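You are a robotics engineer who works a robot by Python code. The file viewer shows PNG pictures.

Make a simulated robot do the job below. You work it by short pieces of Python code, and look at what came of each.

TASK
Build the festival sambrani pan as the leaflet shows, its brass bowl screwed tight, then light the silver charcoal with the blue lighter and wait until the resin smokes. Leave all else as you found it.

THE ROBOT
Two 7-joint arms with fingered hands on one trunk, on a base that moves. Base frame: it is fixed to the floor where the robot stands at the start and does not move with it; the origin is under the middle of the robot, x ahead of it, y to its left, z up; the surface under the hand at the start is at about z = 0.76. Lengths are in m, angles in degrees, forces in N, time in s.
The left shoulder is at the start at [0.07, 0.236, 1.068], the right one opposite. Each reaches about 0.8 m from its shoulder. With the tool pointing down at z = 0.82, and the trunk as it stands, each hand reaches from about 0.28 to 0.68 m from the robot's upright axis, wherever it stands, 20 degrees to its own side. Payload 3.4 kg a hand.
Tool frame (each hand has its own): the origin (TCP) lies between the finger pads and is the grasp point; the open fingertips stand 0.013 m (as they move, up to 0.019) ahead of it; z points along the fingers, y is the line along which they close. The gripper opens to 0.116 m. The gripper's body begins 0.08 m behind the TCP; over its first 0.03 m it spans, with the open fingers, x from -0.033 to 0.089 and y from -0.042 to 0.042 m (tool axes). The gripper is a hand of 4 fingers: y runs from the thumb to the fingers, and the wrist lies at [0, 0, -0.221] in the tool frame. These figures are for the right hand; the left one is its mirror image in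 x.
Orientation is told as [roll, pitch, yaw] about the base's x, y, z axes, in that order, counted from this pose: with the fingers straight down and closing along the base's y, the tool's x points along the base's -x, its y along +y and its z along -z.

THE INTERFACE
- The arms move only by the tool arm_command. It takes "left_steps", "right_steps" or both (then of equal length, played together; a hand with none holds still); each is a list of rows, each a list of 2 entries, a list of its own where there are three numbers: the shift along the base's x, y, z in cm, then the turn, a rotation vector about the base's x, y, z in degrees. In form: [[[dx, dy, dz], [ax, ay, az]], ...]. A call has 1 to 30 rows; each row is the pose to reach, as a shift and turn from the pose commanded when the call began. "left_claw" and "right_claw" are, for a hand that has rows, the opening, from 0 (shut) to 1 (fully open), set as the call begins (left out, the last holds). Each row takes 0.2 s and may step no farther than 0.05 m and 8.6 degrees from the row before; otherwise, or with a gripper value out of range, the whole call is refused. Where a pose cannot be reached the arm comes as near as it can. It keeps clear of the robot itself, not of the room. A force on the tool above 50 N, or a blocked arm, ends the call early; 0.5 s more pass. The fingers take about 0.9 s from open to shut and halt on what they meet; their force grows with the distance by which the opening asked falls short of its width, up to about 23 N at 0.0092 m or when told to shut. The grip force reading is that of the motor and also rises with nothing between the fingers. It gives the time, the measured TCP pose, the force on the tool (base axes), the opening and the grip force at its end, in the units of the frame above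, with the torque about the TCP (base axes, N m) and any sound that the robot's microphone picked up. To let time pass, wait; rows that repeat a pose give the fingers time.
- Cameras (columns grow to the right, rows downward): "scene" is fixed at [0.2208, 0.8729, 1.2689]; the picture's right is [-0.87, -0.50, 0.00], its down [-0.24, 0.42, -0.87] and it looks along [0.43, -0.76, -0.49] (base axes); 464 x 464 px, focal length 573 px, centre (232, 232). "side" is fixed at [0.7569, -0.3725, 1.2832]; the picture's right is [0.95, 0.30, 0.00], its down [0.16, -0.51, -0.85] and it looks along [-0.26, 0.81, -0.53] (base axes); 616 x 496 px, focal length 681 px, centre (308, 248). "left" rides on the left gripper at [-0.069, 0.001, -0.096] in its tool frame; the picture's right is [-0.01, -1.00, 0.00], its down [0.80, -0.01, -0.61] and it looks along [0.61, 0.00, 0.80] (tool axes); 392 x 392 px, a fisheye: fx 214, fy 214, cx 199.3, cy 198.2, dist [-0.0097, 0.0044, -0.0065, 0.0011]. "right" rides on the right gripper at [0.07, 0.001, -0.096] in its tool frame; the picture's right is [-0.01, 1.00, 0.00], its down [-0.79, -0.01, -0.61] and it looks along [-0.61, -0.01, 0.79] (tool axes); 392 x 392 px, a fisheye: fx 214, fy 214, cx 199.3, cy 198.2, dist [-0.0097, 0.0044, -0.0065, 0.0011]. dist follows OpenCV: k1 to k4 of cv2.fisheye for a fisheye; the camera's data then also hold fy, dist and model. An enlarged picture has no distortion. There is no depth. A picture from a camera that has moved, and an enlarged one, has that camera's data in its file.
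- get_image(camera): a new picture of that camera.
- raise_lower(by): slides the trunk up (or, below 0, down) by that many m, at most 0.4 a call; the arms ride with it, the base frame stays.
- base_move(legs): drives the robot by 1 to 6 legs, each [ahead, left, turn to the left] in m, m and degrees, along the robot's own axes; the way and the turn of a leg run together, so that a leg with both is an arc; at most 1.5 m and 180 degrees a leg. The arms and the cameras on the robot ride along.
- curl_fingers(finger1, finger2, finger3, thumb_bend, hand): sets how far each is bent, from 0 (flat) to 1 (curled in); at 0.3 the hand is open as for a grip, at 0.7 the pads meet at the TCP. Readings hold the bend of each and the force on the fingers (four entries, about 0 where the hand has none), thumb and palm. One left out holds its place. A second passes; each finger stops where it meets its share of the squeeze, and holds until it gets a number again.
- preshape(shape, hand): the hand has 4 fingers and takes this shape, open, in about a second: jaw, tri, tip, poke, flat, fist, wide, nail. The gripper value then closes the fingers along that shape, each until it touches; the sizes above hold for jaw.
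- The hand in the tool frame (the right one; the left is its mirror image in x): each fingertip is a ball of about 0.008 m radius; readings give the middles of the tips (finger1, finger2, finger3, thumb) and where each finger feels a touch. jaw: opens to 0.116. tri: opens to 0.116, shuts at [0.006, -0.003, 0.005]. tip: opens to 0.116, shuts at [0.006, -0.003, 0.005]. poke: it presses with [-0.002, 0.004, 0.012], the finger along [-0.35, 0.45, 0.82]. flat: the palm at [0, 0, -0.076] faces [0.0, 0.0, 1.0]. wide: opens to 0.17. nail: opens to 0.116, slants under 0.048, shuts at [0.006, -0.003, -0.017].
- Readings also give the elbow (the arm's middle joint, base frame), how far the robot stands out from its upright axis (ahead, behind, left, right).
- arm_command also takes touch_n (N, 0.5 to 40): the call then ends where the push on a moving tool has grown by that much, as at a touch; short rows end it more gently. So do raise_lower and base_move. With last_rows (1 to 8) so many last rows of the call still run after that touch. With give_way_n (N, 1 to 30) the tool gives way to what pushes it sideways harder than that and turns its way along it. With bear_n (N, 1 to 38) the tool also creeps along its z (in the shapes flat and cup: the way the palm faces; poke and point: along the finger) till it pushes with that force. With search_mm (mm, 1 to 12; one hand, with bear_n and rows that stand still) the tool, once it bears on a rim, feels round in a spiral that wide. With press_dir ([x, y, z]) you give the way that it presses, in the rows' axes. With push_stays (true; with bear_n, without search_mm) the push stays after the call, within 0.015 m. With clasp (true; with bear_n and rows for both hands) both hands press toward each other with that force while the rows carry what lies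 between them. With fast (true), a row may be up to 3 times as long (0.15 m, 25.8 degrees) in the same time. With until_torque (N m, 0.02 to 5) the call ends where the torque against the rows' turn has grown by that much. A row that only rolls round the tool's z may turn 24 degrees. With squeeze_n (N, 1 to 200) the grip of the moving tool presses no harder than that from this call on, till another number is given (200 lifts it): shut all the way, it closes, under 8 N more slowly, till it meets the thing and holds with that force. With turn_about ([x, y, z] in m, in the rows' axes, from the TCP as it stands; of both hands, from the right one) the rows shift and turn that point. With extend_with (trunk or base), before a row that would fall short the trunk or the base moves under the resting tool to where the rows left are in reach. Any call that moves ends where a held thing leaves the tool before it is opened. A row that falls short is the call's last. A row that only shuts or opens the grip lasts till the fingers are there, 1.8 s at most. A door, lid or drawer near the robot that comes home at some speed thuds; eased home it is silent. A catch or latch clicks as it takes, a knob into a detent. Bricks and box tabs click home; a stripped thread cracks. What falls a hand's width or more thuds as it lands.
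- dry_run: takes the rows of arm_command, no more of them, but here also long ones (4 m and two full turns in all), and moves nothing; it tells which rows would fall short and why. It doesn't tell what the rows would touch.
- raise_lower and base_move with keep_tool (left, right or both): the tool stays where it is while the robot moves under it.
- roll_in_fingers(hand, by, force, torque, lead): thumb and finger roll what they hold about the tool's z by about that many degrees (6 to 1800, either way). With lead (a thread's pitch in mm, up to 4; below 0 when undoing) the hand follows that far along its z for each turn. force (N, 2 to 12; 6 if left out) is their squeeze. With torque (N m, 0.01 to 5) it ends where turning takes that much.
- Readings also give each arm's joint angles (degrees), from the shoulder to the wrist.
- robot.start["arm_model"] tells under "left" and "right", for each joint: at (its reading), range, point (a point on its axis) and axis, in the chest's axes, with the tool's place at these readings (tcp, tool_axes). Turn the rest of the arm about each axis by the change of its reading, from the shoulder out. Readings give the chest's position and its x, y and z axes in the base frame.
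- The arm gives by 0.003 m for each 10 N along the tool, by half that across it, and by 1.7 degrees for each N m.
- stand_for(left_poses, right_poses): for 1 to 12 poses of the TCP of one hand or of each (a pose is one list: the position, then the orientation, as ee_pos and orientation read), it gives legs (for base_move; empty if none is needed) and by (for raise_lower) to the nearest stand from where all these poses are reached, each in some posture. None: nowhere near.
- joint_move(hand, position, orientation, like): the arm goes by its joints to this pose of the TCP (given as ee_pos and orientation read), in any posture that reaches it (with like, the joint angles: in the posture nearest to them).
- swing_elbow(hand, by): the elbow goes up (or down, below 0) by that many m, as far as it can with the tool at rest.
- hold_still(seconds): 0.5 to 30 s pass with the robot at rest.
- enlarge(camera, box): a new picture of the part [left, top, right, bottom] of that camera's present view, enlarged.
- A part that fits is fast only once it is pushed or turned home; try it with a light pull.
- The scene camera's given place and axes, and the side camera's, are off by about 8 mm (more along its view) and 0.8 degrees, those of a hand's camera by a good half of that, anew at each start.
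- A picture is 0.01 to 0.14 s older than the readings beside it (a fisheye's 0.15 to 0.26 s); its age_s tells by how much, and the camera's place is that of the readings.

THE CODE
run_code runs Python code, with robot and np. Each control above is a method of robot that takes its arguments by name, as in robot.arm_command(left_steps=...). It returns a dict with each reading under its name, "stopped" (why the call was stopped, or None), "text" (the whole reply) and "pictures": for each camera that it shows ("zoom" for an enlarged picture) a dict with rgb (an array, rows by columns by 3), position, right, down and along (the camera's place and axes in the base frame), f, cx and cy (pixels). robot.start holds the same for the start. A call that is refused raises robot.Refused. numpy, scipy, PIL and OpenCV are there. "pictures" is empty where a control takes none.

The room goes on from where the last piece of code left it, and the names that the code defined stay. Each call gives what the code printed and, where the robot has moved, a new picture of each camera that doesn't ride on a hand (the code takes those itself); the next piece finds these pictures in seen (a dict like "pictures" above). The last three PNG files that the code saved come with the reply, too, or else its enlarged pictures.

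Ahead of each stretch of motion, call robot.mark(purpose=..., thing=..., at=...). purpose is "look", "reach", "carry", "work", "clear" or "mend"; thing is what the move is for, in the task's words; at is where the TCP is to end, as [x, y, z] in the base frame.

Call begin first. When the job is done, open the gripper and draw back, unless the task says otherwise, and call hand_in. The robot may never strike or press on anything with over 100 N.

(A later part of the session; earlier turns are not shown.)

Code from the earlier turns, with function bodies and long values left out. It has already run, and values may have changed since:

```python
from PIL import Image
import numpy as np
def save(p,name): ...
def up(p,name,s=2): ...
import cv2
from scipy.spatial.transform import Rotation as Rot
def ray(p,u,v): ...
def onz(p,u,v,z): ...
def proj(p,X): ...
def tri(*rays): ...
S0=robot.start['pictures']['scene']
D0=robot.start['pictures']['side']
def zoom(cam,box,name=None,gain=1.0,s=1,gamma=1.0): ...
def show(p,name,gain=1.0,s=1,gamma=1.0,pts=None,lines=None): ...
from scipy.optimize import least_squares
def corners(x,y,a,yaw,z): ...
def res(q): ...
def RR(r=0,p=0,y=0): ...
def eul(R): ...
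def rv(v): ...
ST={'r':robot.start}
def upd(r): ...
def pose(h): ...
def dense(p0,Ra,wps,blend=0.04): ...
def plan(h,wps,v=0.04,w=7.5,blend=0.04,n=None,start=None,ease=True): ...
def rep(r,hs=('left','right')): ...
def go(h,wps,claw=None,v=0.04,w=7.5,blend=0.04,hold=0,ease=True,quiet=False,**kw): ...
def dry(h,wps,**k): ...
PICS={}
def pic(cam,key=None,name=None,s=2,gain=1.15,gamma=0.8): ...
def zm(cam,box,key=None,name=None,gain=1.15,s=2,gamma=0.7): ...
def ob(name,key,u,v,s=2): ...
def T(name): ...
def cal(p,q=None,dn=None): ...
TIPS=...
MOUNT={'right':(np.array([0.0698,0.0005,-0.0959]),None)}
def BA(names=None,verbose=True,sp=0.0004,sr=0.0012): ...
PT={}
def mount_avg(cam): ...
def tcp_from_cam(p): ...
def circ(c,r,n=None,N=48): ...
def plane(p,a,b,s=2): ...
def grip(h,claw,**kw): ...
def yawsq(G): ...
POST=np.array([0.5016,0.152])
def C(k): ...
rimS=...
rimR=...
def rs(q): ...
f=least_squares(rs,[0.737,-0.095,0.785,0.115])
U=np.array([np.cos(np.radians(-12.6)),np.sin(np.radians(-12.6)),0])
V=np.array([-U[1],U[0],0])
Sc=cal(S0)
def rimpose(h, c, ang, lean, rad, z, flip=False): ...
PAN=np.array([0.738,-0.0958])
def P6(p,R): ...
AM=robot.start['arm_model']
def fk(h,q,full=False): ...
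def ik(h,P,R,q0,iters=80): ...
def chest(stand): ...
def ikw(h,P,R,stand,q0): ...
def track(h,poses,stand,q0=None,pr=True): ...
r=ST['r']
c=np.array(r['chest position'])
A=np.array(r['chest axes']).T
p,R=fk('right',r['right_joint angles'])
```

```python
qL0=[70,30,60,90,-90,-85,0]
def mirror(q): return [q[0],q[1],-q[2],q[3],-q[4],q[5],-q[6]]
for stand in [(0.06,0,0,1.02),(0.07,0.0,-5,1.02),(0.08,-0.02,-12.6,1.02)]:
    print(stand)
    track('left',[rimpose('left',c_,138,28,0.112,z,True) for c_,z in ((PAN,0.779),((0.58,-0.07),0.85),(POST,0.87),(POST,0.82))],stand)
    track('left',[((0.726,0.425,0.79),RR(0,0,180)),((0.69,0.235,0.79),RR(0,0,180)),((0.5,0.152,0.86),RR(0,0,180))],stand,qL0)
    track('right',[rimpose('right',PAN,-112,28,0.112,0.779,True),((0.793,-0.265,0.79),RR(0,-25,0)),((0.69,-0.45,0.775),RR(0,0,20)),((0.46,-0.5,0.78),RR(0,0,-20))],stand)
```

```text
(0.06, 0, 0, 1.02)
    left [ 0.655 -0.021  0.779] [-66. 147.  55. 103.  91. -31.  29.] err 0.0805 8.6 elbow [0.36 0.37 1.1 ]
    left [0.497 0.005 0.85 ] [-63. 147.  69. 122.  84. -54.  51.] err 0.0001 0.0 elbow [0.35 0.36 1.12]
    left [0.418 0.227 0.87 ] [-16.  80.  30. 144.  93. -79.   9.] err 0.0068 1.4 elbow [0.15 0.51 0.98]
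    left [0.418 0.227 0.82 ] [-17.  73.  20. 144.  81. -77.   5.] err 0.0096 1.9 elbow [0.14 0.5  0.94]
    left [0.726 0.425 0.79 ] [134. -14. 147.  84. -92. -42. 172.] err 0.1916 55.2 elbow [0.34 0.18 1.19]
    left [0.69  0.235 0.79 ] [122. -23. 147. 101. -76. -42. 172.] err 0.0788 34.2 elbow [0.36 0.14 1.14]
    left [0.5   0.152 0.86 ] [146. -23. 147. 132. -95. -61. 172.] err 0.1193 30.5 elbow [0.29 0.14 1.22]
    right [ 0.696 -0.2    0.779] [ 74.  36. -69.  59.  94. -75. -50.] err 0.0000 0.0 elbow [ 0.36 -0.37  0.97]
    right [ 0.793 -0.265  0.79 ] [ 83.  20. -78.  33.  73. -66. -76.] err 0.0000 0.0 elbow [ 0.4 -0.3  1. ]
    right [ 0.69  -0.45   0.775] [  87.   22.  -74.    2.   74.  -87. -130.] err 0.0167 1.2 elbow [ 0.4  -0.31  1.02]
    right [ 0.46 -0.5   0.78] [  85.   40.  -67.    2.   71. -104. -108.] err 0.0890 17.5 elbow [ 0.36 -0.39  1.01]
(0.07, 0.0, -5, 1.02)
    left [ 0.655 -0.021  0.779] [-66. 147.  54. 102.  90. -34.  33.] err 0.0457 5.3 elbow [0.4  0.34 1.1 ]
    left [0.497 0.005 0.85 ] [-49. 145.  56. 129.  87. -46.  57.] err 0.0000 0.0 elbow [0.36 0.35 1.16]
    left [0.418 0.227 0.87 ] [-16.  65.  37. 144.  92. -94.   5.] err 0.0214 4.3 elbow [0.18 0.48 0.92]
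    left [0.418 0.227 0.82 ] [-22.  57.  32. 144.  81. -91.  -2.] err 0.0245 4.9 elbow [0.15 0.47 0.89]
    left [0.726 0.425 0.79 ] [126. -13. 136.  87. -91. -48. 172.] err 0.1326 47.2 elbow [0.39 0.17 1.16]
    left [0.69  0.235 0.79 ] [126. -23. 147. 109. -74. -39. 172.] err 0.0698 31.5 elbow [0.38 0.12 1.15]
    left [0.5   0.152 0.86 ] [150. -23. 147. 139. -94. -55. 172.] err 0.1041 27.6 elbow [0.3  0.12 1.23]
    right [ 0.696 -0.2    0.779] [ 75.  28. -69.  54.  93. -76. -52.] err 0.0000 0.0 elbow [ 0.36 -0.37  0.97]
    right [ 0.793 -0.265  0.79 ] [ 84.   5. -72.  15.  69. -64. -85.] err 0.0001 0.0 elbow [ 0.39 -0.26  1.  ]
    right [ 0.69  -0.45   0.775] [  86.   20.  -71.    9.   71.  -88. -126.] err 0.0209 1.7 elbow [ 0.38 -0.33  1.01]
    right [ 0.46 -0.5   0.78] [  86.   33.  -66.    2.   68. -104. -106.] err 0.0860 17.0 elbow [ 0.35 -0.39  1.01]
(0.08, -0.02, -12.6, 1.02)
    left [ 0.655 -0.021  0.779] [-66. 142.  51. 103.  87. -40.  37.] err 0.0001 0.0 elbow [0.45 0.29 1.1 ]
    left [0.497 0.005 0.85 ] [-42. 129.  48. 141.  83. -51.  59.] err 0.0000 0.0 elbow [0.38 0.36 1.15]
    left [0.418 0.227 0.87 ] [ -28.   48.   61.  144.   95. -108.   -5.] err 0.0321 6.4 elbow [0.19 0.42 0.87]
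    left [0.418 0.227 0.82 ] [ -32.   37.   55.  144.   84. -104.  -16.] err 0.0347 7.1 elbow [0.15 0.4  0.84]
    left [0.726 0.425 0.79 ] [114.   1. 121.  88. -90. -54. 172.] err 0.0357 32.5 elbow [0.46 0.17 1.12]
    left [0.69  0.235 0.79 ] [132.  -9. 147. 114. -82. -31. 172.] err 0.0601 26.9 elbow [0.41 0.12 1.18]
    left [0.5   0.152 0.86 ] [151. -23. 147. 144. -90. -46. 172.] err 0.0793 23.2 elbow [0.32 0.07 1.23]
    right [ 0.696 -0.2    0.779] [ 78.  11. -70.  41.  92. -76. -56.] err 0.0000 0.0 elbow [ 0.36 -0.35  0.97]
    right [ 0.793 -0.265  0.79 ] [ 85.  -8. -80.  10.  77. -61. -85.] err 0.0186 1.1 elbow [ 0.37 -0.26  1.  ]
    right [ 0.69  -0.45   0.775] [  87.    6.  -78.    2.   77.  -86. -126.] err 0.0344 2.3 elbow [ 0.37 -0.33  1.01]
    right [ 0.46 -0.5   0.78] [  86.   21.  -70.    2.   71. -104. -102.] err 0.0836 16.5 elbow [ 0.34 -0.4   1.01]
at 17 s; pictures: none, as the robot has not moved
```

```python
QN=np.array([65,35,-62,90,85,-80,0.])
def ik(h,P,R,q0,iters=0):
    lo,hi=np.array(AM[h]['range']).T
    W=np.array([1,1,1,0.2,1,0.5,0.05])*2e-5
    def f(q):
        p,Rc=fk(h,q);return np.r_[P-p,0.25*Rot.from_matrix(R@Rc.T).as_rotvec(),W*(q-QN)]
    s=least_squares(f,np.clip(q0,lo+0.5,hi-0.5),bounds=(lo,hi),x_scale=30,max_nfev=60)
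    q=s.x;p,Rc=fk(h,q);return q,np.linalg.norm(P-p),np.degrees(Rot.from_matrix(R@Rc.T).magnitude())
def each(h,poses,stand):
    for ps in poses: track(h,[ps],stand,QN)
for stand in [(0.06,0,0,1.02),(0.07,0.0,-5,1.02),(0.08,-0.02,-12.6,1.02)]:
    print(stand)
    each('left',[rimpose('left',c_,138,28,0.112,z,True) for c_,z in ((PAN,0.779),((0.58,-0.07),0.85),(POST,0.87),(POST,0.82))],stand)
    each('left',[((0.726,0.425,0.79),RR(0,0,180)),((0.69,0.235,0.79),RR(0,0,180)),((0.5,0.152,0.86),RR(0,0,180))],stand)
    each('right',[rimpose('right',PAN,-112,28,0.112,0.779,True),((0.793,-0.265,0.79),RR(0,-25,0)),((0.69,-0.45,0.775),RR(0,0,20)),((0.46,-0.5,0.78),RR(0,0,-20))],stand)
```

```text
(0.06, 0, 0, 1.02)
    left [ 0.655 -0.021  0.779] [ 73.  17. -74.  78.  64. -70.  16.] err 0.0000 0.0 elbow [0.39 0.29 0.95]
    left [0.497 0.005 0.85 ] [ 72.  33. -68. 122.  64. -87.  41.] err 0.0000 0.0 elbow [0.37 0.36 0.96]
    left [0.418 0.227 0.87 ] [ 63.  96. -52. 144.  99. -67.   7.] err 0.0068 1.4 elbow [0.13 0.51 1.04]
    left [0.418 0.227 0.82 ] [ 53.  96. -55. 144.  89. -59.   7.] err 0.0096 1.9 elbow [0.14 0.51 1.04]
    left [0.726 0.425 0.79 ] [  88.   24.  -81.   11.   81.  -85. -102.] err 0.0245 4.9 elbow [0.39 0.32 1.02]
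    left [0.69  0.235 0.79 ] [ 81.  21. -70.  43.  72. -95. -71.] err 0.0000 0.0 elbow [0.4  0.31 0.99]
    left [0.5   0.152 0.86 ] [  73.   40.  -60.  109.   84. -112.  -26.] err 0.0000 0.0 elbow [0.35 0.39 0.97]
    right [ 0.696 -0.2    0.779] [ 69.  34. -59.  59.  87. -79. -50.] err 0.0000 0.0 elbow [ 0.36 -0.37  0.95]
    right [ 0.793 -0.265  0.79 ] [ 82.  20. -73.  33.  68. -67. -77.] err 0.0000 0.0 elbow [ 0.4  -0.3   0.99]
    right [ 0.69  -0.45   0.775] [  86.   27.  -77.   11.   78.  -87. -126.] err 0.0104 2.1 elbow [ 0.39 -0.33  1.01]
    right [ 0.46 -0.5   0.78] [ 62.  91. -66.  98.  90. -86. -63.] err 0.0000 0.0 elbow [ 0.16 -0.51  1.02]
(0.07, 0.0, -5, 1.02)
    left [ 0.655 -0.021  0.779] [ 71.  26. -73.  88.  62. -71.  22.] err 0.0000 0.0 elbow [0.42 0.3  0.94]
    left [0.497 0.005 0.85 ] [ 70.  40. -66. 129.  64. -88.  45.] err 0.0000 0.0 elbow [0.39 0.36 0.96]
    left [0.418 0.227 0.87 ] [ 60. 109. -50. 144. 108. -63.  -0.] err 0.0214 4.3 elbow [0.14 0.5  1.07]
    left [0.418 0.227 0.82 ] [ 48. 109. -53. 144. 100. -52.  -2.] err 0.0245 4.9 elbow [0.15 0.5  1.08]
    left [0.726 0.425 0.79 ] [  87.   30.  -77.   11.   78.  -88. -104.] err 0.0096 1.9 elbow [0.42 0.32 1.02]
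    left [0.69  0.235 0.79 ] [ 77.  35. -67.  60.  73. -98. -63.] err 0.0000 0.0 elbow [0.41 0.35 0.98]
    left [0.5   0.152 0.86 ] [  70.   49.  -56.  117.   87. -112.  -22.] err 0.0000 0.0 elbow [0.37 0.4  0.97]
    right [ 0.696 -0.2    0.779] [ 72.  26. -60.  54.  86. -79. -52.] err 0.0000 0.0 elbow [ 0.36 -0.36  0.95]
    right [ 0.793 -0.265  0.79 ] [ 85.   5. -74.  14.  71. -64. -85.] err 0.0001 0.0 elbow [ 0.39 -0.26  1.  ]
    right [ 0.69  -0.45   0.775] [  86.   21.  -78.   11.   78.  -86. -125.] err 0.0151 3.0 elbow [ 0.38 -0.34  1.01]
    right [ 0.46 -0.5   0.78] [ 62.  83. -62.  97.  87. -90. -62.] err 0.0000 0.0 elbow [ 0.16 -0.51  1.  ]
(0.08, -0.02, -12.6, 1.02)
    left [ 0.655 -0.021  0.779] [ 66.  44. -68. 103.  62. -72.  26.] err 0.0000 0.0 elbow [0.44 0.32 0.94]
    left [0.497 0.005 0.85 ] [ 66.  56. -60. 141.  67. -88.  49.] err 0.0000 0.0 elbow [0.41 0.37 0.96]
    left [0.418 0.227 0.87 ] [ 71. 131. -64. 144. 120. -63. -19.] err 0.0321 6.4 elbow [0.11 0.44 1.09]
    left [0.418 0.227 0.82 ] [ 58. 131. -71. 144. 116. -47. -26.] err 0.0348 7.1 elbow [0.12 0.44 1.11]
    left [0.726 0.425 0.79 ] [  81.   51.  -66.   29.   72.  -93. -100.] err 0.0000 0.0 elbow [0.43 0.34 1.  ]
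    left [0.69  0.235 0.79 ] [ 70.  55. -61.  76.  76. -99. -60.] err 0.0000 0.0 elbow [0.42 0.36 0.97]
    left [0.5   0.152 0.86 ] [  67.   69.  -53.  128.   93. -107.  -21.] err 0.0000 0.0 elbow [0.37 0.41 0.99]
    right [ 0.696 -0.2    0.779] [ 75.  10. -63.  41.  85. -78. -56.] err 0.0000 0.0 elbow [ 0.36 -0.34  0.96]
    right [ 0.793 -0.265  0.79 ] [ 85.  -7. -70.  11.  66. -61. -84.] err 0.0137 2.4 elbow [ 0.37 -0.27  1.  ]
    right [ 0.69  -0.45   0.775] [  86.   11.  -78.   11.   78.  -84. -122.] err 0.0225 4.5 elbow [ 0.36 -0.35  1.01]
    right [ 0.46 -0.5   0.78] [ 63.  69. -60.  95.  81. -95. -59.] err 0.0000 0.0 elbow [ 0.16 -0.53  0.98]
at 17 s; pictures: none, as the robot has not moved
```

```python
def plan2(wl,wr,v=0.04,w=7.5,blend=0.04):
    a=plan('left',wl,v,w,blend);b=plan('right',wr,v,w,blend);n=max(len(a),len(b))
    return plan('left',wl,v,w,blend,n=n),plan('right',wr,v,w,blend,n=n)
gl=rimpose('left',PAN,138,28,0.112,0.779,True);gr=rimpose('right',PAN,-112,28,0.112,0.779,True)
off=np.array([-0.06,0,0.06])
tp,tR=pose('right')
wr=[(tp+[0,0,0.07],tR),(gr[0]+off,gr[1])]
lp,lR=pose('left')
wl=[(np.array([0.47,0.25,0.94]),RR(8,0,-60)),(gl[0]+off,gl[1])]
a,b=plan2(wl,wr);print(len(a))
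r=robot.dry_run(left_steps=a,right_steps=b);print(r['text'])
q0=np.array(ST['r']['left_joint angles']);stand=(-0.002,-0.002,0,1.0636)
q1=ikw('left',gl[0]+off,gl[1],stand,QN)[0];print(q1)
c,Rz=chest(stand)
for t in np.linspace(0,1,9):
    p,R,ax,pt=fk('left',q0*(1-t)+q1*t,True);print((c+p).round(3),eul(R).round(0),(c+pt[3]).round(2))
```

```text
20
left hand would fall short: row 15, 16, 17, 18, 19, 20 (row 15: joint 1, 2 at its end (1 is at the shoulder); short by 0.009 m and 2.0 degrees; another posture of the arm reaches the last pose; with extend_with the robot looks for a place from which the rows are in reach)
left fingertips at the last pose, as now bent (base frame): [[0.626, -0.078, 0.866], [0.652, -0.049, 0.866], [0.565, 0.029, 0.804], [0.54, 0.0, 0.804]]
right fingertips at the last pose, as now bent (base frame): [[0.625, -0.177, 0.843], [0.66, -0.191, 0.843], [0.648, -0.219, 0.827], [0.613, -0.205, 0.828]]
[ 74.1952  16.9408 -73.0896  77.7714  65.1053 -71.2742  16.0304]
[0.296 0.367 0.948] [ 0. -0. -0.] [0.06 0.51 1.03]
[0.33  0.372 0.919] [-11.  -5.  -5.] [0.06 0.5  0.99]
[0.372 0.357 0.885] [-19. -12. -12.] [0.08 0.48 0.95]
[0.42  0.318 0.854] [-23. -21. -22.] [0.11 0.46 0.92]
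[0.469 0.253 0.833] [-21. -30. -36.] [0.16 0.44 0.9 ]
[0.511 0.173 0.824] [-11. -37. -58.] [0.21 0.4  0.9 ]
[0.542 0.091 0.825] [  7. -35. -86.] [0.26 0.37 0.91]
[0.566 0.022 0.829] [  22.  -22. -112.] [0.3  0.33 0.95]
[ 0.595 -0.021  0.839] [  28.   -0. -132.] [0.33 0.29 1.  ]
at 17 s; pictures: scene, side
```

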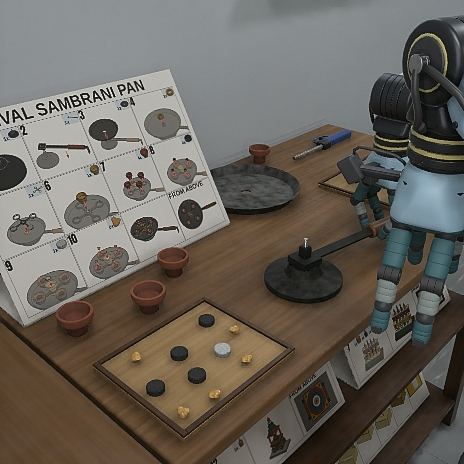

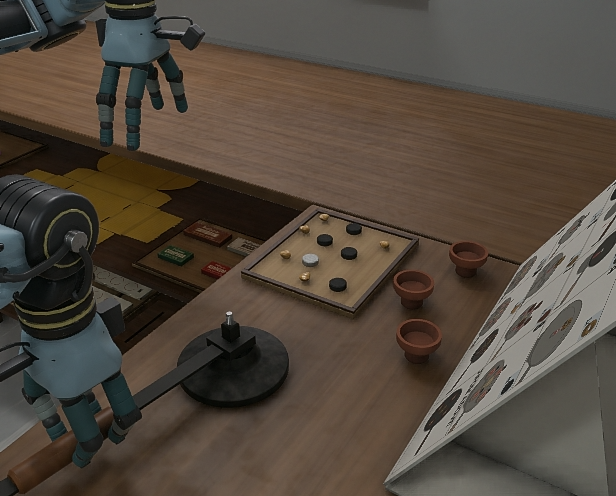

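```python
tp,tR=pose('right')
robot.mark(purpose='clear',thing='handle',at=list(map(float,tp+[0,0,0.06])))
r=grip('right',0.36)
robot.mark(purpose='reach',thing='pan',at=list(map(float,gr[0])))
r=go('right',[(tp+[0,0,0.07],tR),(gr[0]+off+[0,0,0.0],gr[1])])
pic('right','r5','a.png')
for tgt in [((0.54,0.06,0.95),RR(25,0,-130)),((0.56,0.02,0.93),RR(28,0,-132))]:
    q1=ikw('left',*tgt,stand,QN)[0];print(q1)
    for t in np.linspace(0,1,7):
        p,R,ax,pt=fk('left',q0*(1-t)+q1*t,True);print((c+p).round(3),eul(R).round(0),(c+pt[3]).round(2))
```

```text
t 18.5 stopped: None
  right [0.4298, -0.0137, 0.8027] [0.1, 0.0, 66.4] F [-0.5, 0.1, 0.9] T [-0.01, 0.02, -0.01] w 0.0432 g 0.0 ff [0.0, 0.1, 0.0, 0.1, 0.1, 0.0]
  | right joints allow a turn about the tool's z of: [260.0, -90.0]
  tips [[0.0192, 0.0287, 0.004], [-0.019, 0.0288, 0.004], [-0.0184, -0.0291, 0.0044], [0.019, -0.0286, 0.0041]]
t 22.2 stopped: None
  right [0.6362, -0.1993, 0.8395] [27.9, 0.2, -22.0] F [0.4, -0.5, -0.5] T [0.0, -0.02, 0.01] w 0.0433 g 0.2 ff [0.0, 0.0, 0.1, 0.1, 0.1, 0.0]
  | right joints allow a turn about the tool's z of: [220.0, -120.0]
[ 79.1391  31.3556 -61.4031  97.7076  74.0213 -90.3911  20.6537]
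[0.296 0.367 0.948] [ 0. -0. -0.] [0.06 0.51 1.03]
[0.331 0.364 0.926] [-10.  -7. -11.] [0.07 0.5  0.99]
[0.378 0.334 0.906] [-15. -17. -26.] [0.1  0.48 0.95]
[0.432 0.275 0.9  ] [-11. -27. -47.] [0.15 0.46 0.93]
[0.479 0.198 0.91 ] [  3. -31. -76.] [0.22 0.43 0.93]
[0.513 0.119 0.929] [  19.  -22. -106.] [0.27 0.39 0.97]
[0.54 0.06 0.95] [  25.   -0. -130.] [0.31 0.36 1.03]
[ 78.7221  25.9441 -65.0689  92.2387  70.731  -83.5871  19.2047]
[0.296 0.367 0.948] [ 0. -0. -0.] [0.06 0.51 1.03]
[0.336 0.365 0.921] [-11.  -7. -10.] [0.07 0.5  0.99]
[0.389 0.332 0.896] [-17. -18. -23.] [0.1  0.48 0.94]
[0.448 0.265 0.885] [-14. -30. -44.] [0.16 0.45 0.92]
[0.498 0.175 0.893] [  2. -35. -75.] [0.22 0.41 0.92]
[0.532 0.085 0.911] [  20.  -24. -108.] [0.28 0.37 0.96]
[0.56 0.02 0.93] [  28.   -0. -132.] [0.32 0.33 1.03]
at 22 s; pictures: scene, side, a.png
```

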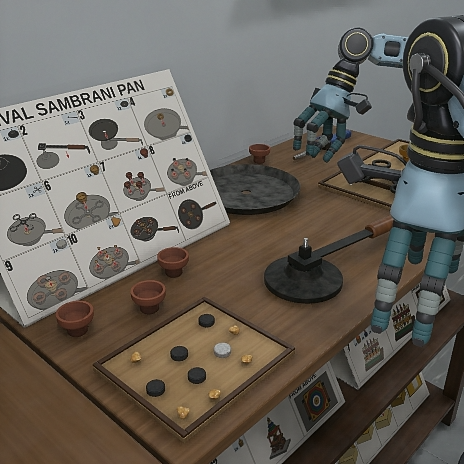

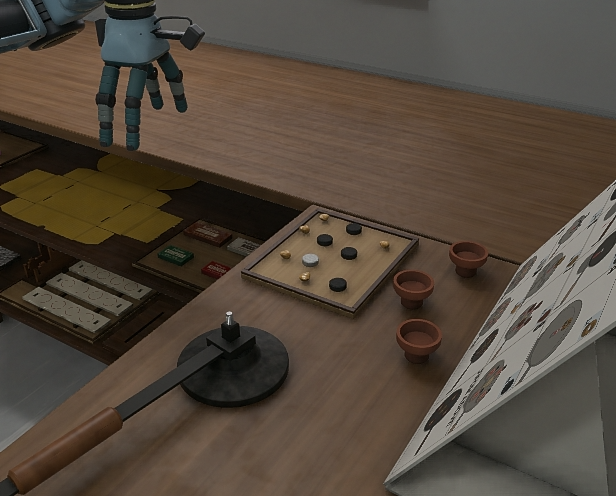

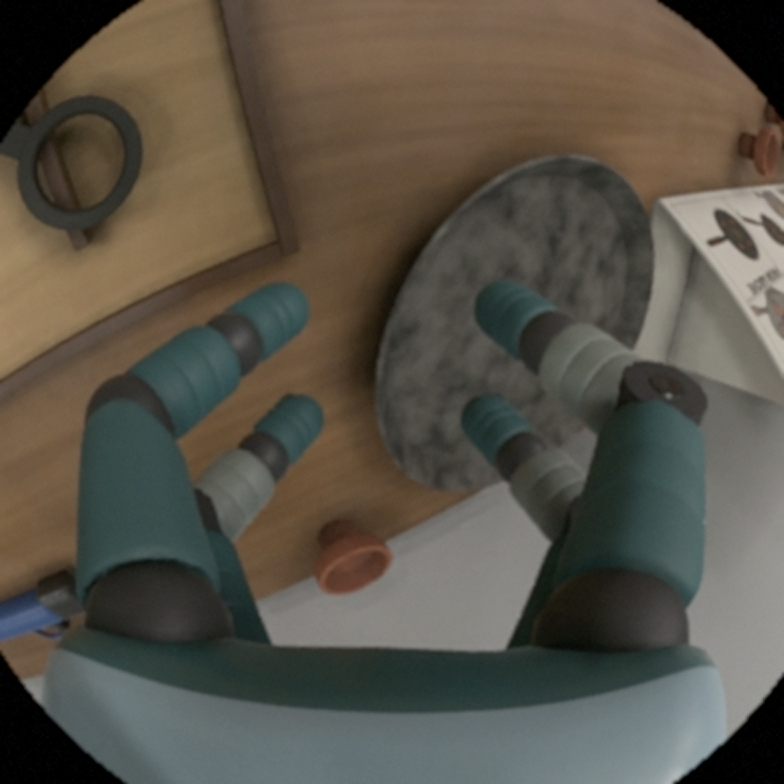

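```python
zm('right',[175,60,345,260],'r5pan','b.png');zm('right',[130,240,220,320],'r5cup')
robot.mark(purpose='reach',thing='pan',at=list(map(float,gl[0])))
r=upd(robot.joint_move(hand='left',position=[0.54,0.06,0.95],orientation=[25,0,-130],like=[79,31,-61,98,74,-90,21]));rep(r,('left',));print(r['left_joint angles'],r['left_elbow'])
pic('left','l2','a.png')
```

```text
t 26.2 stopped: None
  left [0.5409, 0.0582, 0.9494] [25.2, 0.0, -129.8] F [0.5, -0.4, 0.0] T [0.0, 0.02, 0.01] w 0.116 g 0.1 ff [0.1, 0.0, 0.0, 0.0, 0.1, 0.0]
[78.8, 31.0, -60.2, 98.5, 73.3, -91.5, 21.3] [0.3158, 0.3575, 1.0294]
at 26 s; pictures: scene, side, b.png, a.png
```

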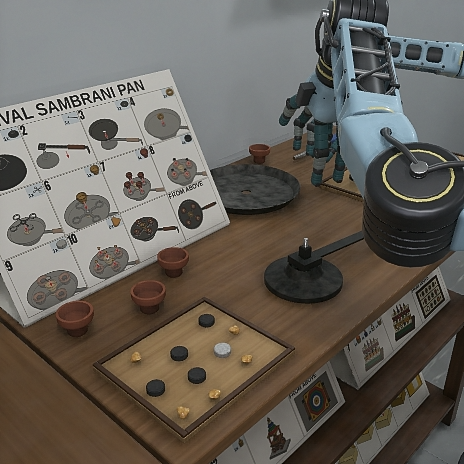

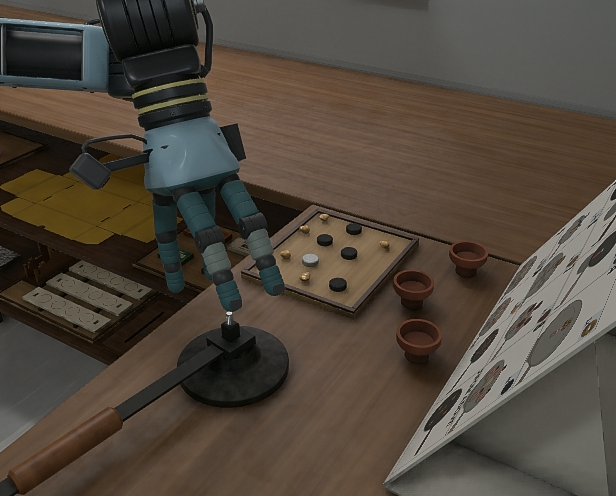

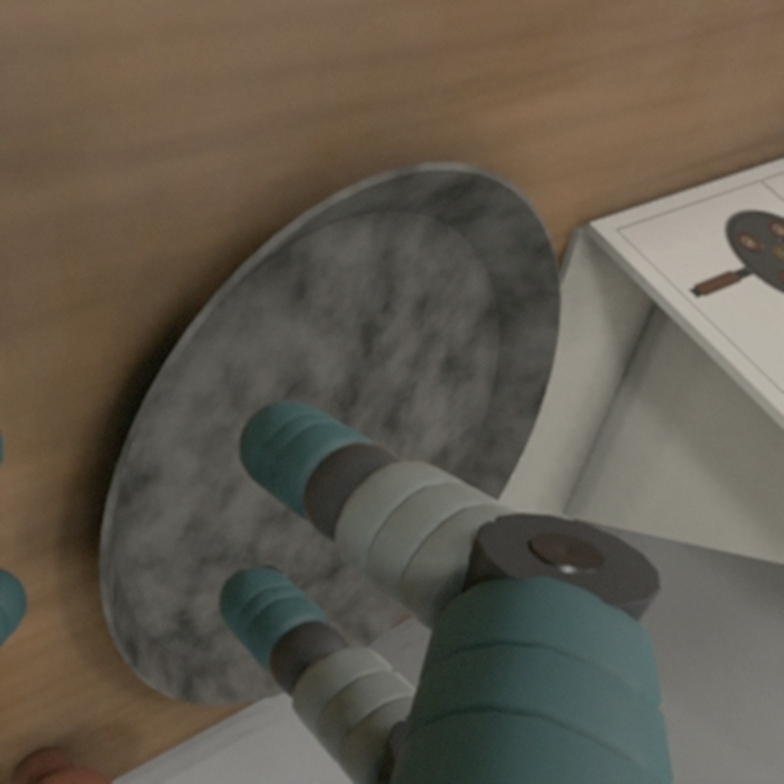

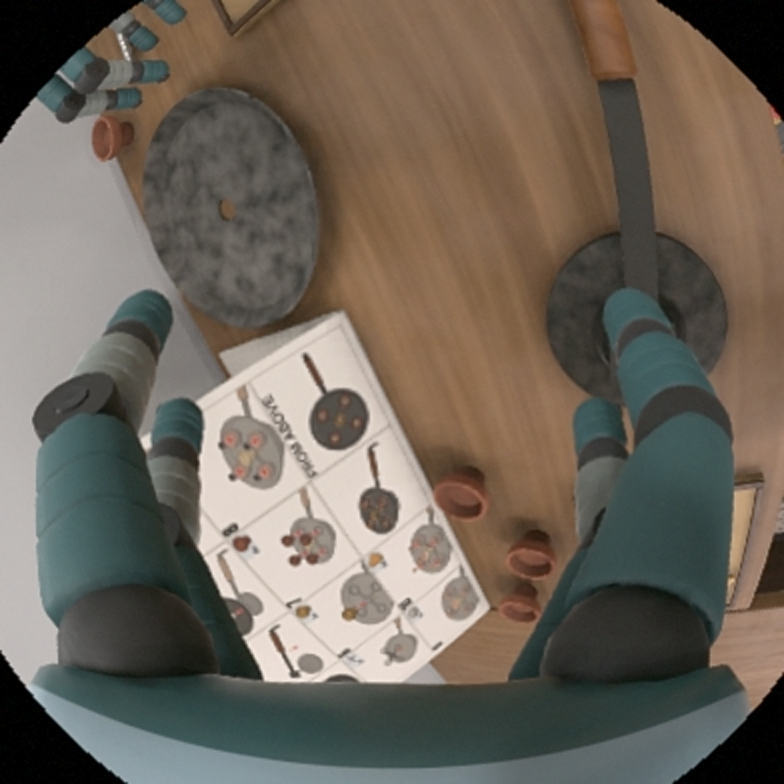

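```python
zm('left',[55,35,190,170],'l2pan','a.png');zm('left',[205,220,305,320],'l2cups','b.png');zm('left',[45,130,125,230],'l2tipL');zm('left',[270,130,350,230],'l2tipR');zm('left',[340,220,392,320],'l2tray');zm('left',[90,0,150,40],'l2t2')
zm('scene',[40,230,210,350],'Scups');zm('side',[380,230,500,375],'Dcups')
def mosaic(keys,name,gain=1.15,gamma=0.7,s=2):
    ims=[]
    for k in keys:
        a=np.asarray(PICS[k]['rgb']).astype(float);a=np.clip(255*(a/255)**gamma*gain,0,255).astype(np.uint8)
        ims.append(cv2.resize(a,None,fx=s,fy=s,interpolation=cv2.INTER_CUBIC))
    H=max(i.shape[0] for i in ims)
    Image.fromarray(np.hstack([np.pad(i,((0,H-i.shape[0]),(0,0),(0,0))) for i in ims])).save(name)
mosaic(['l2tipL','l2tipR'],'c.png');print(ST['r']['left_fingertips'])
```

```text
[[-0.0195, 0.0664, 0.0057], [0.0192, 0.0668, 0.0052], [0.0188, -0.0655, 0.0053], [-0.0185, -0.0653, 0.0048]]
at 26 s; pictures: a.png, b.png, c.png
```

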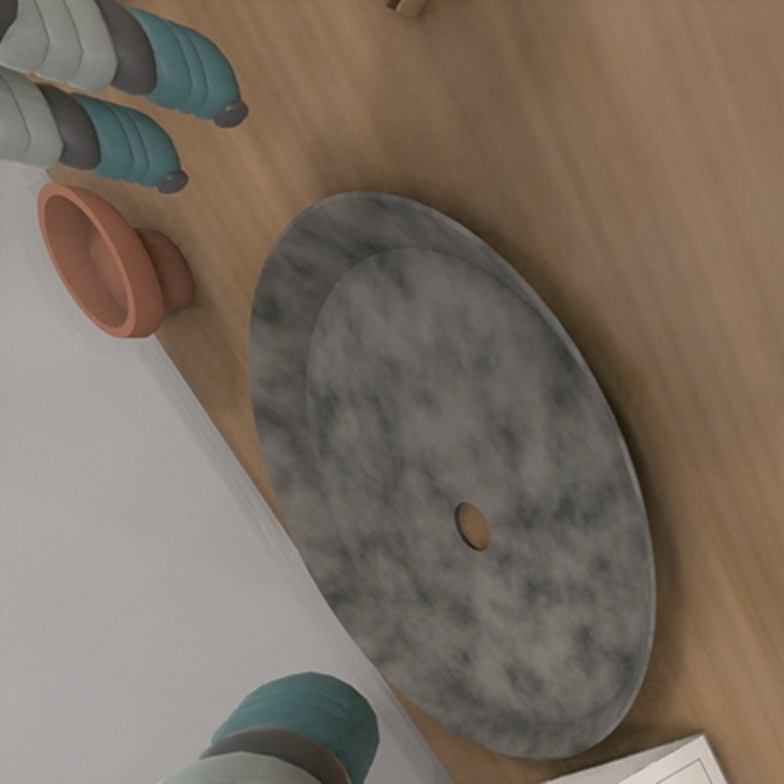

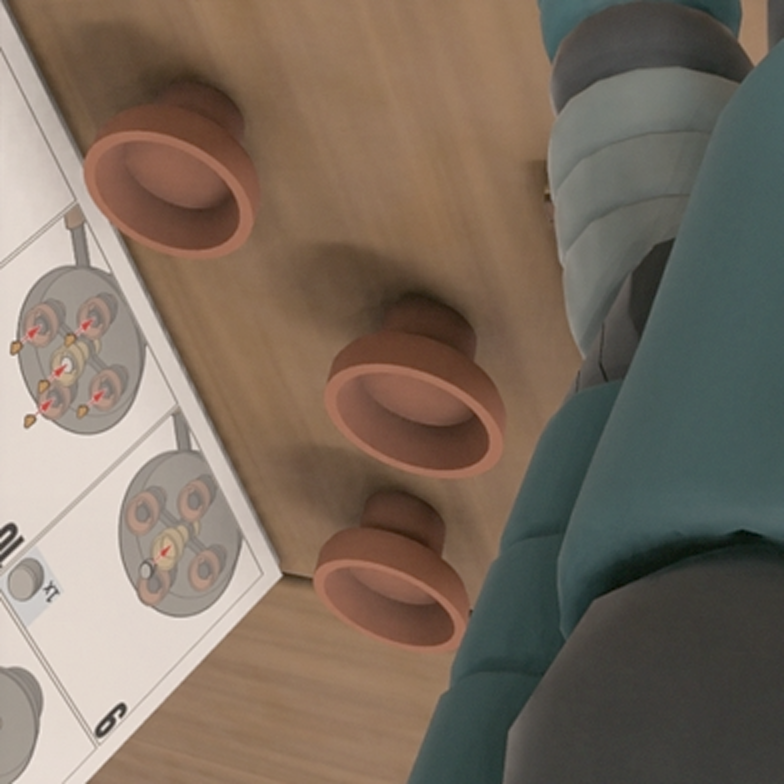

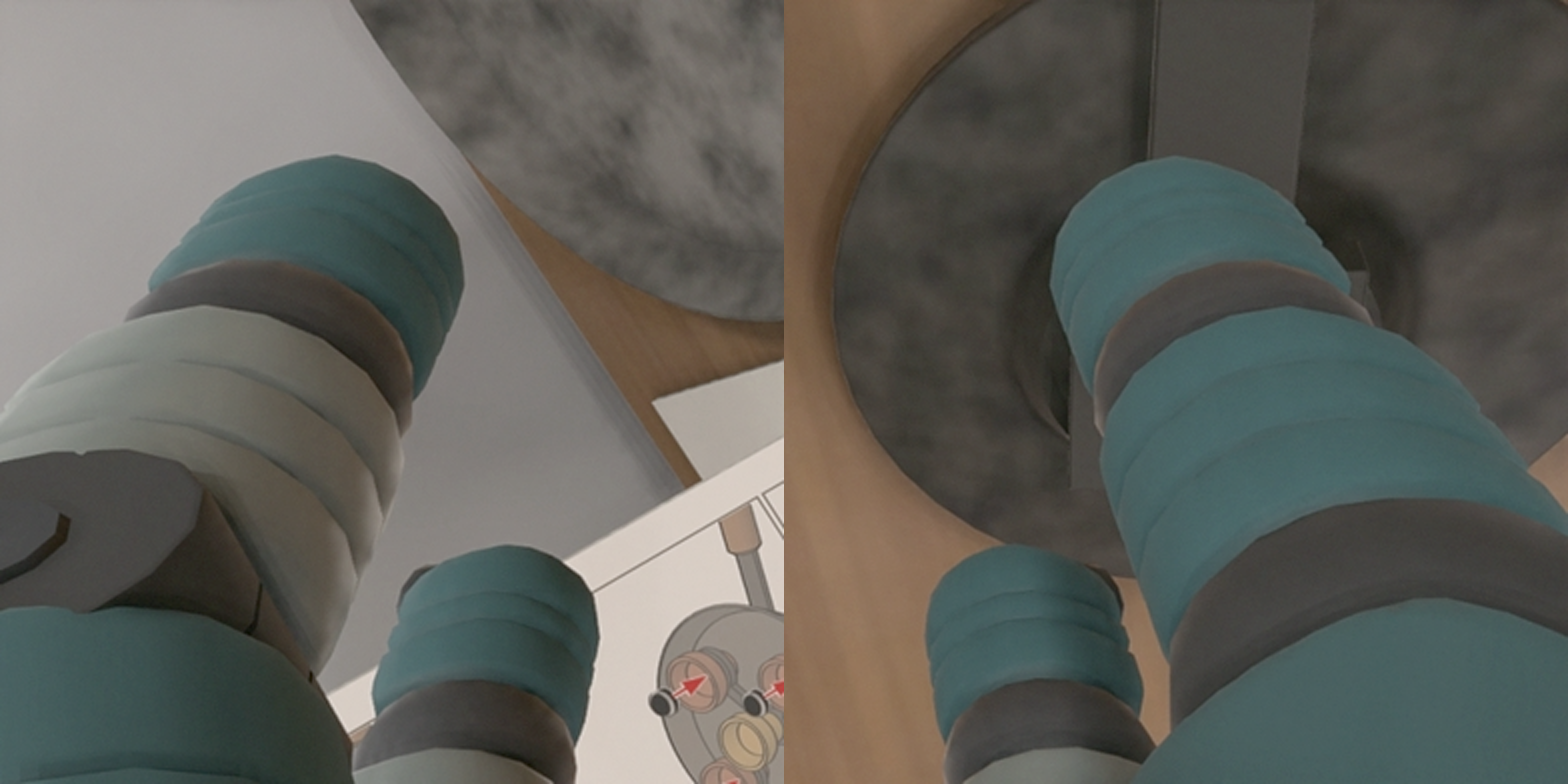

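```python
show(PICS['Scups'],'a.png',1.15,2,0.7);show(PICS['Dcups'],'b.png',1.15,2,0.7);mosaic(['l2tray','l2t2'],'c.png')
```

```text
at 26 s; pictures: a.png, b.png, c.png
```

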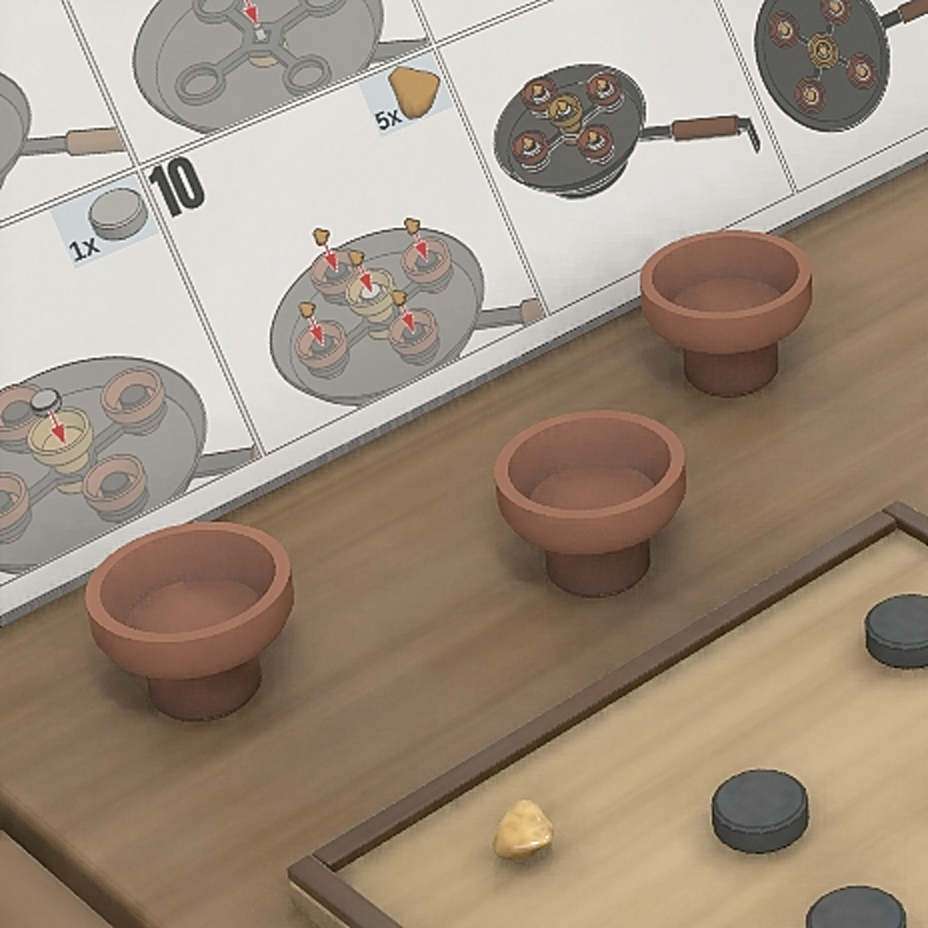

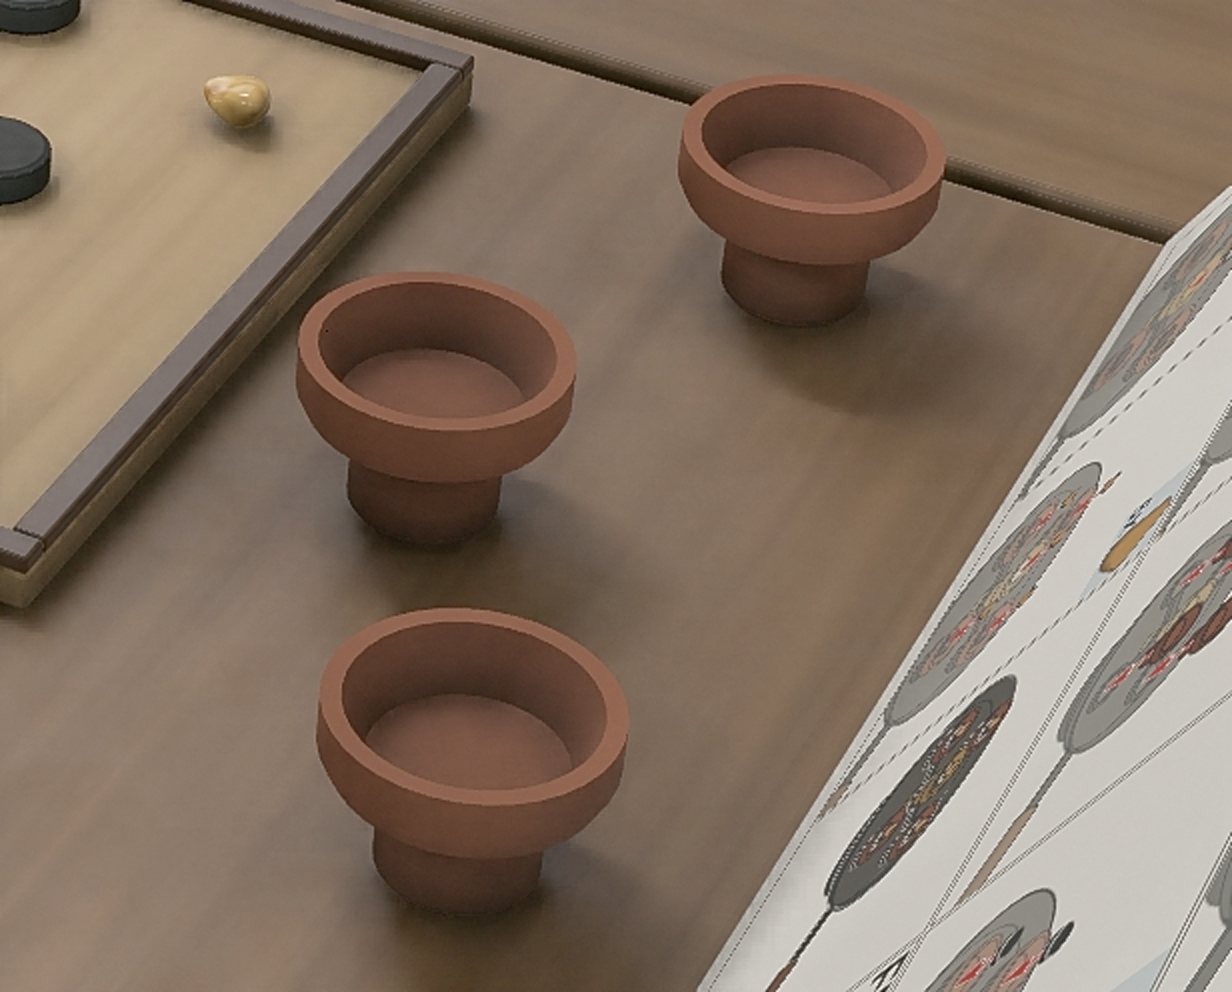

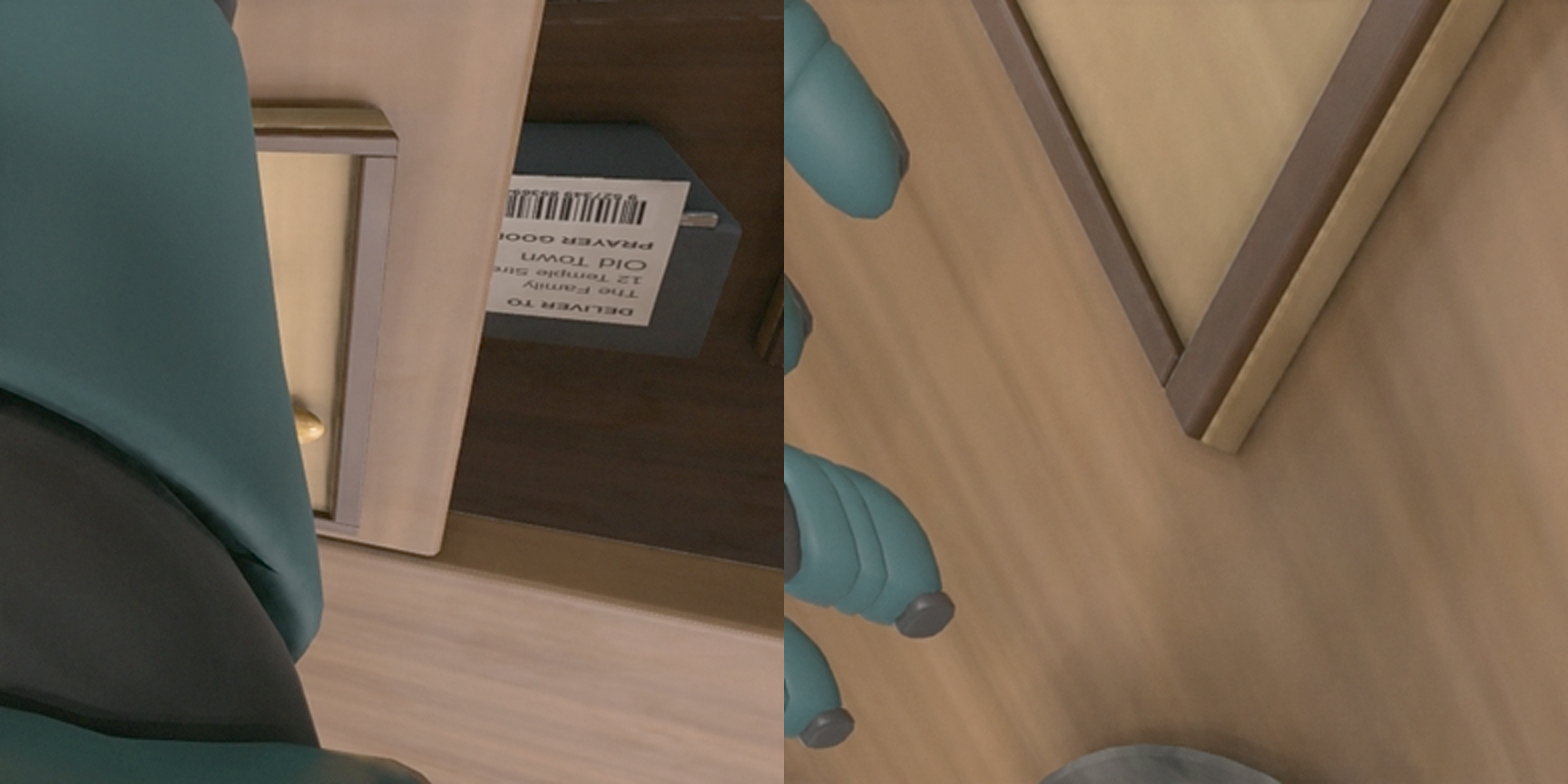

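```python
for n,a,b,c_ in [('cupA',(726,277),(474,706),(170,193)),('cupB',(591,470),(438,351),(415,420)),('cupC',(189,581),(813,144),(391,605))]:
    ob(n,'Scups',*a);ob(n,'Dcups',*b);ob(n,'l2cups',*c_)
ob('cupD','Span',546,191);ob('cupD','l2pan',87,260)
ob('t1fl','Scups',289,871);ob('t1fl','Dcups',473,56);ob('t1fr','Scups',896,500)
ob('t1nr','l2tray',398,138);ob('t2fl','l2t2',403,433);ob('panhole','l2pan',472,526);ob('leafr','l2pan',705,733);ob('leafr','r5pan',590,224)
ob('t2fl','r5',297,251)
print(mount_avg('left'),mount_avg('right'),MOUNT)
TIPS+=[('l2tipL',(-0.019,0.066,0.005),(335,285)),('l2tipL',(0.019,0.066,0.005),(494,650)),('l2tipR',(-0.019,-0.066,0.005),(397,286)),('l2tipR',(0.019,-0.066,0.005),(247,650))]
BA()
for n in ('t1fr','t1nr','t1fl','t2near','t2fl','t2fr','silver','cupA','cupB','cupC','cupD','stud','panhole','leafr'): print(n,PT[n])
def edgefit(items,q0,model,search=6,it=3,pol=0):
    # items: pic keys; model(q)-> list of 3D polylines ; finds strongest gradient along normals
    q=np.array(q0,float)
    for _ in range(it):
        M=[]
        for k,mask in items:
            p=C(k);img=cv2.GaussianBlur(np.asarray(p['rgb']).astype(np.float32),(0,0),0.8)
            for li,L in enumerate(model(q)):
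                Uv=np.array([proj(p,X) for X in L])
                for i in range(1,len(L)-1):
                    t=Uv[i+1]-Uv[i-1];n=np.array([-t[1],t[0]])/np.linalg.norm(t)
                    s=np.arange(-search,search+0.01,0.25);P_=Uv[i]+s[:,None]*n
                    if P_.min()<2 or P_[:,0].max()>img.shape[1]-3 or P_[:,1].max()>img.shape[0]-3: continue
                    if mask is not None and not mask(Uv[i]): continue
                    val=cv2.remap(img,P_[:,0].astype(np.float32)[None],P_[:,1].astype(np.float32)[None],cv2.INTER_LINEAR)[0]
                    g=np.linalg.norm(np.gradient(val,axis=0),axis=1);j=g.argmax()
                    if g[j]>1.2 and 0<j<len(s)-1: M.append((p,li,i,P_[j],n))
        def rs(q):
            Ls=model(q);return [(proj(p,Ls[li][i])-u)@n for p,li,i,u,n in M]
        f=least_squares(rs,q,loss='cauchy',f_scale=0.7,x_scale=0.001);q=f.x;search=max(2.0,search*0.6)
    return q,len(M),float(np.median(np.abs(f.fun)))
q,n,e=edgefit([('Span',None),('r1pan',None),('r5pan',None),('l2pan',None)],[0.738,-0.096,0.781,0.1135],lambda q:[circ(q[:3],q[3],N=90)],search=8,it=4);print(q,n,e)
RIM=q
for k,nm in (('Span','a.png'),('r5pan','b.png'),('l2pan','c.png')): show(C(k),nm,1.15,2,0.7,lines=[circ(q[:3],q[3]),circ([q[0],q[1],0.7625],0.098),circ([q[0],q[1],0.7625],0.0105)])
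```

```text
(3, array([0.0013, 0.0006, 0.0002])) (6, array([0.0009, 0.0007, 0.0011])) {'right': (array([ 0.0701,  0.0002, -0.0965]), array([[-0.0086, -0.7948, -0.6068],
       [ 1.    , -0.0066, -0.0055],
       [ 0.0004, -0.6068,  0.7948]])), 'left': (array([-0.0701, -0.0004, -0.0962]), array([[-0.0077,  0.7954,  0.6061],
       [-1.    , -0.0053, -0.0057],
       [-0.0013, -0.6061,  0.7954]]))}
cost 50.56899849396707 302
scene [-3.5 -1.4  4.4] [0.16 0.25 0.31]
side [ 0.1 -3.4  2.9] [-0.49  0.04  0.01]
left [ 1.4 -0.8  9.8] [0.02 0.3  0.28]
right [1.7 1.2 4.9] [ 0.02  0.06 -0.47]
('leafr', 'r5pan', array([-2.3, -3.9]))
('tip', 'l2tipR', array([-1.9,  0.1]))
pose dev max [0.0004 0.0004 0.0006 0.0031 0.0009 0.001 ]
t1fr [0.6093 0.2777 0.7688]
t1nr [0.4439 0.3167 0.7683]
t1fl [0.6555 0.4723 0.7679]
t2near [ 0.3243 -0.1328  0.7683]
t2fl [ 0.6178 -0.197   0.7694]
t2fr [ 0.5404 -0.5464  0.7718]
silver [0.5246 0.3688 0.7719]
cupA [0.6952 0.233  0.7914]
cupB [0.6714 0.3316 0.7909]
cupC [0.7288 0.422  0.7918]
cupD [ 0.794  -0.2677  0.7924]
stud [0.5027 0.1512 0.8353]
panhole [ 0.7379 -0.0962  0.7607]
leafr [0.6978 0.0432 0.763 ]
[ 0.7392 -0.0968  0.7765  0.1126] 283 0.4745105317021433
at 26 s; pictures: a.png, b.png, c.png
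```

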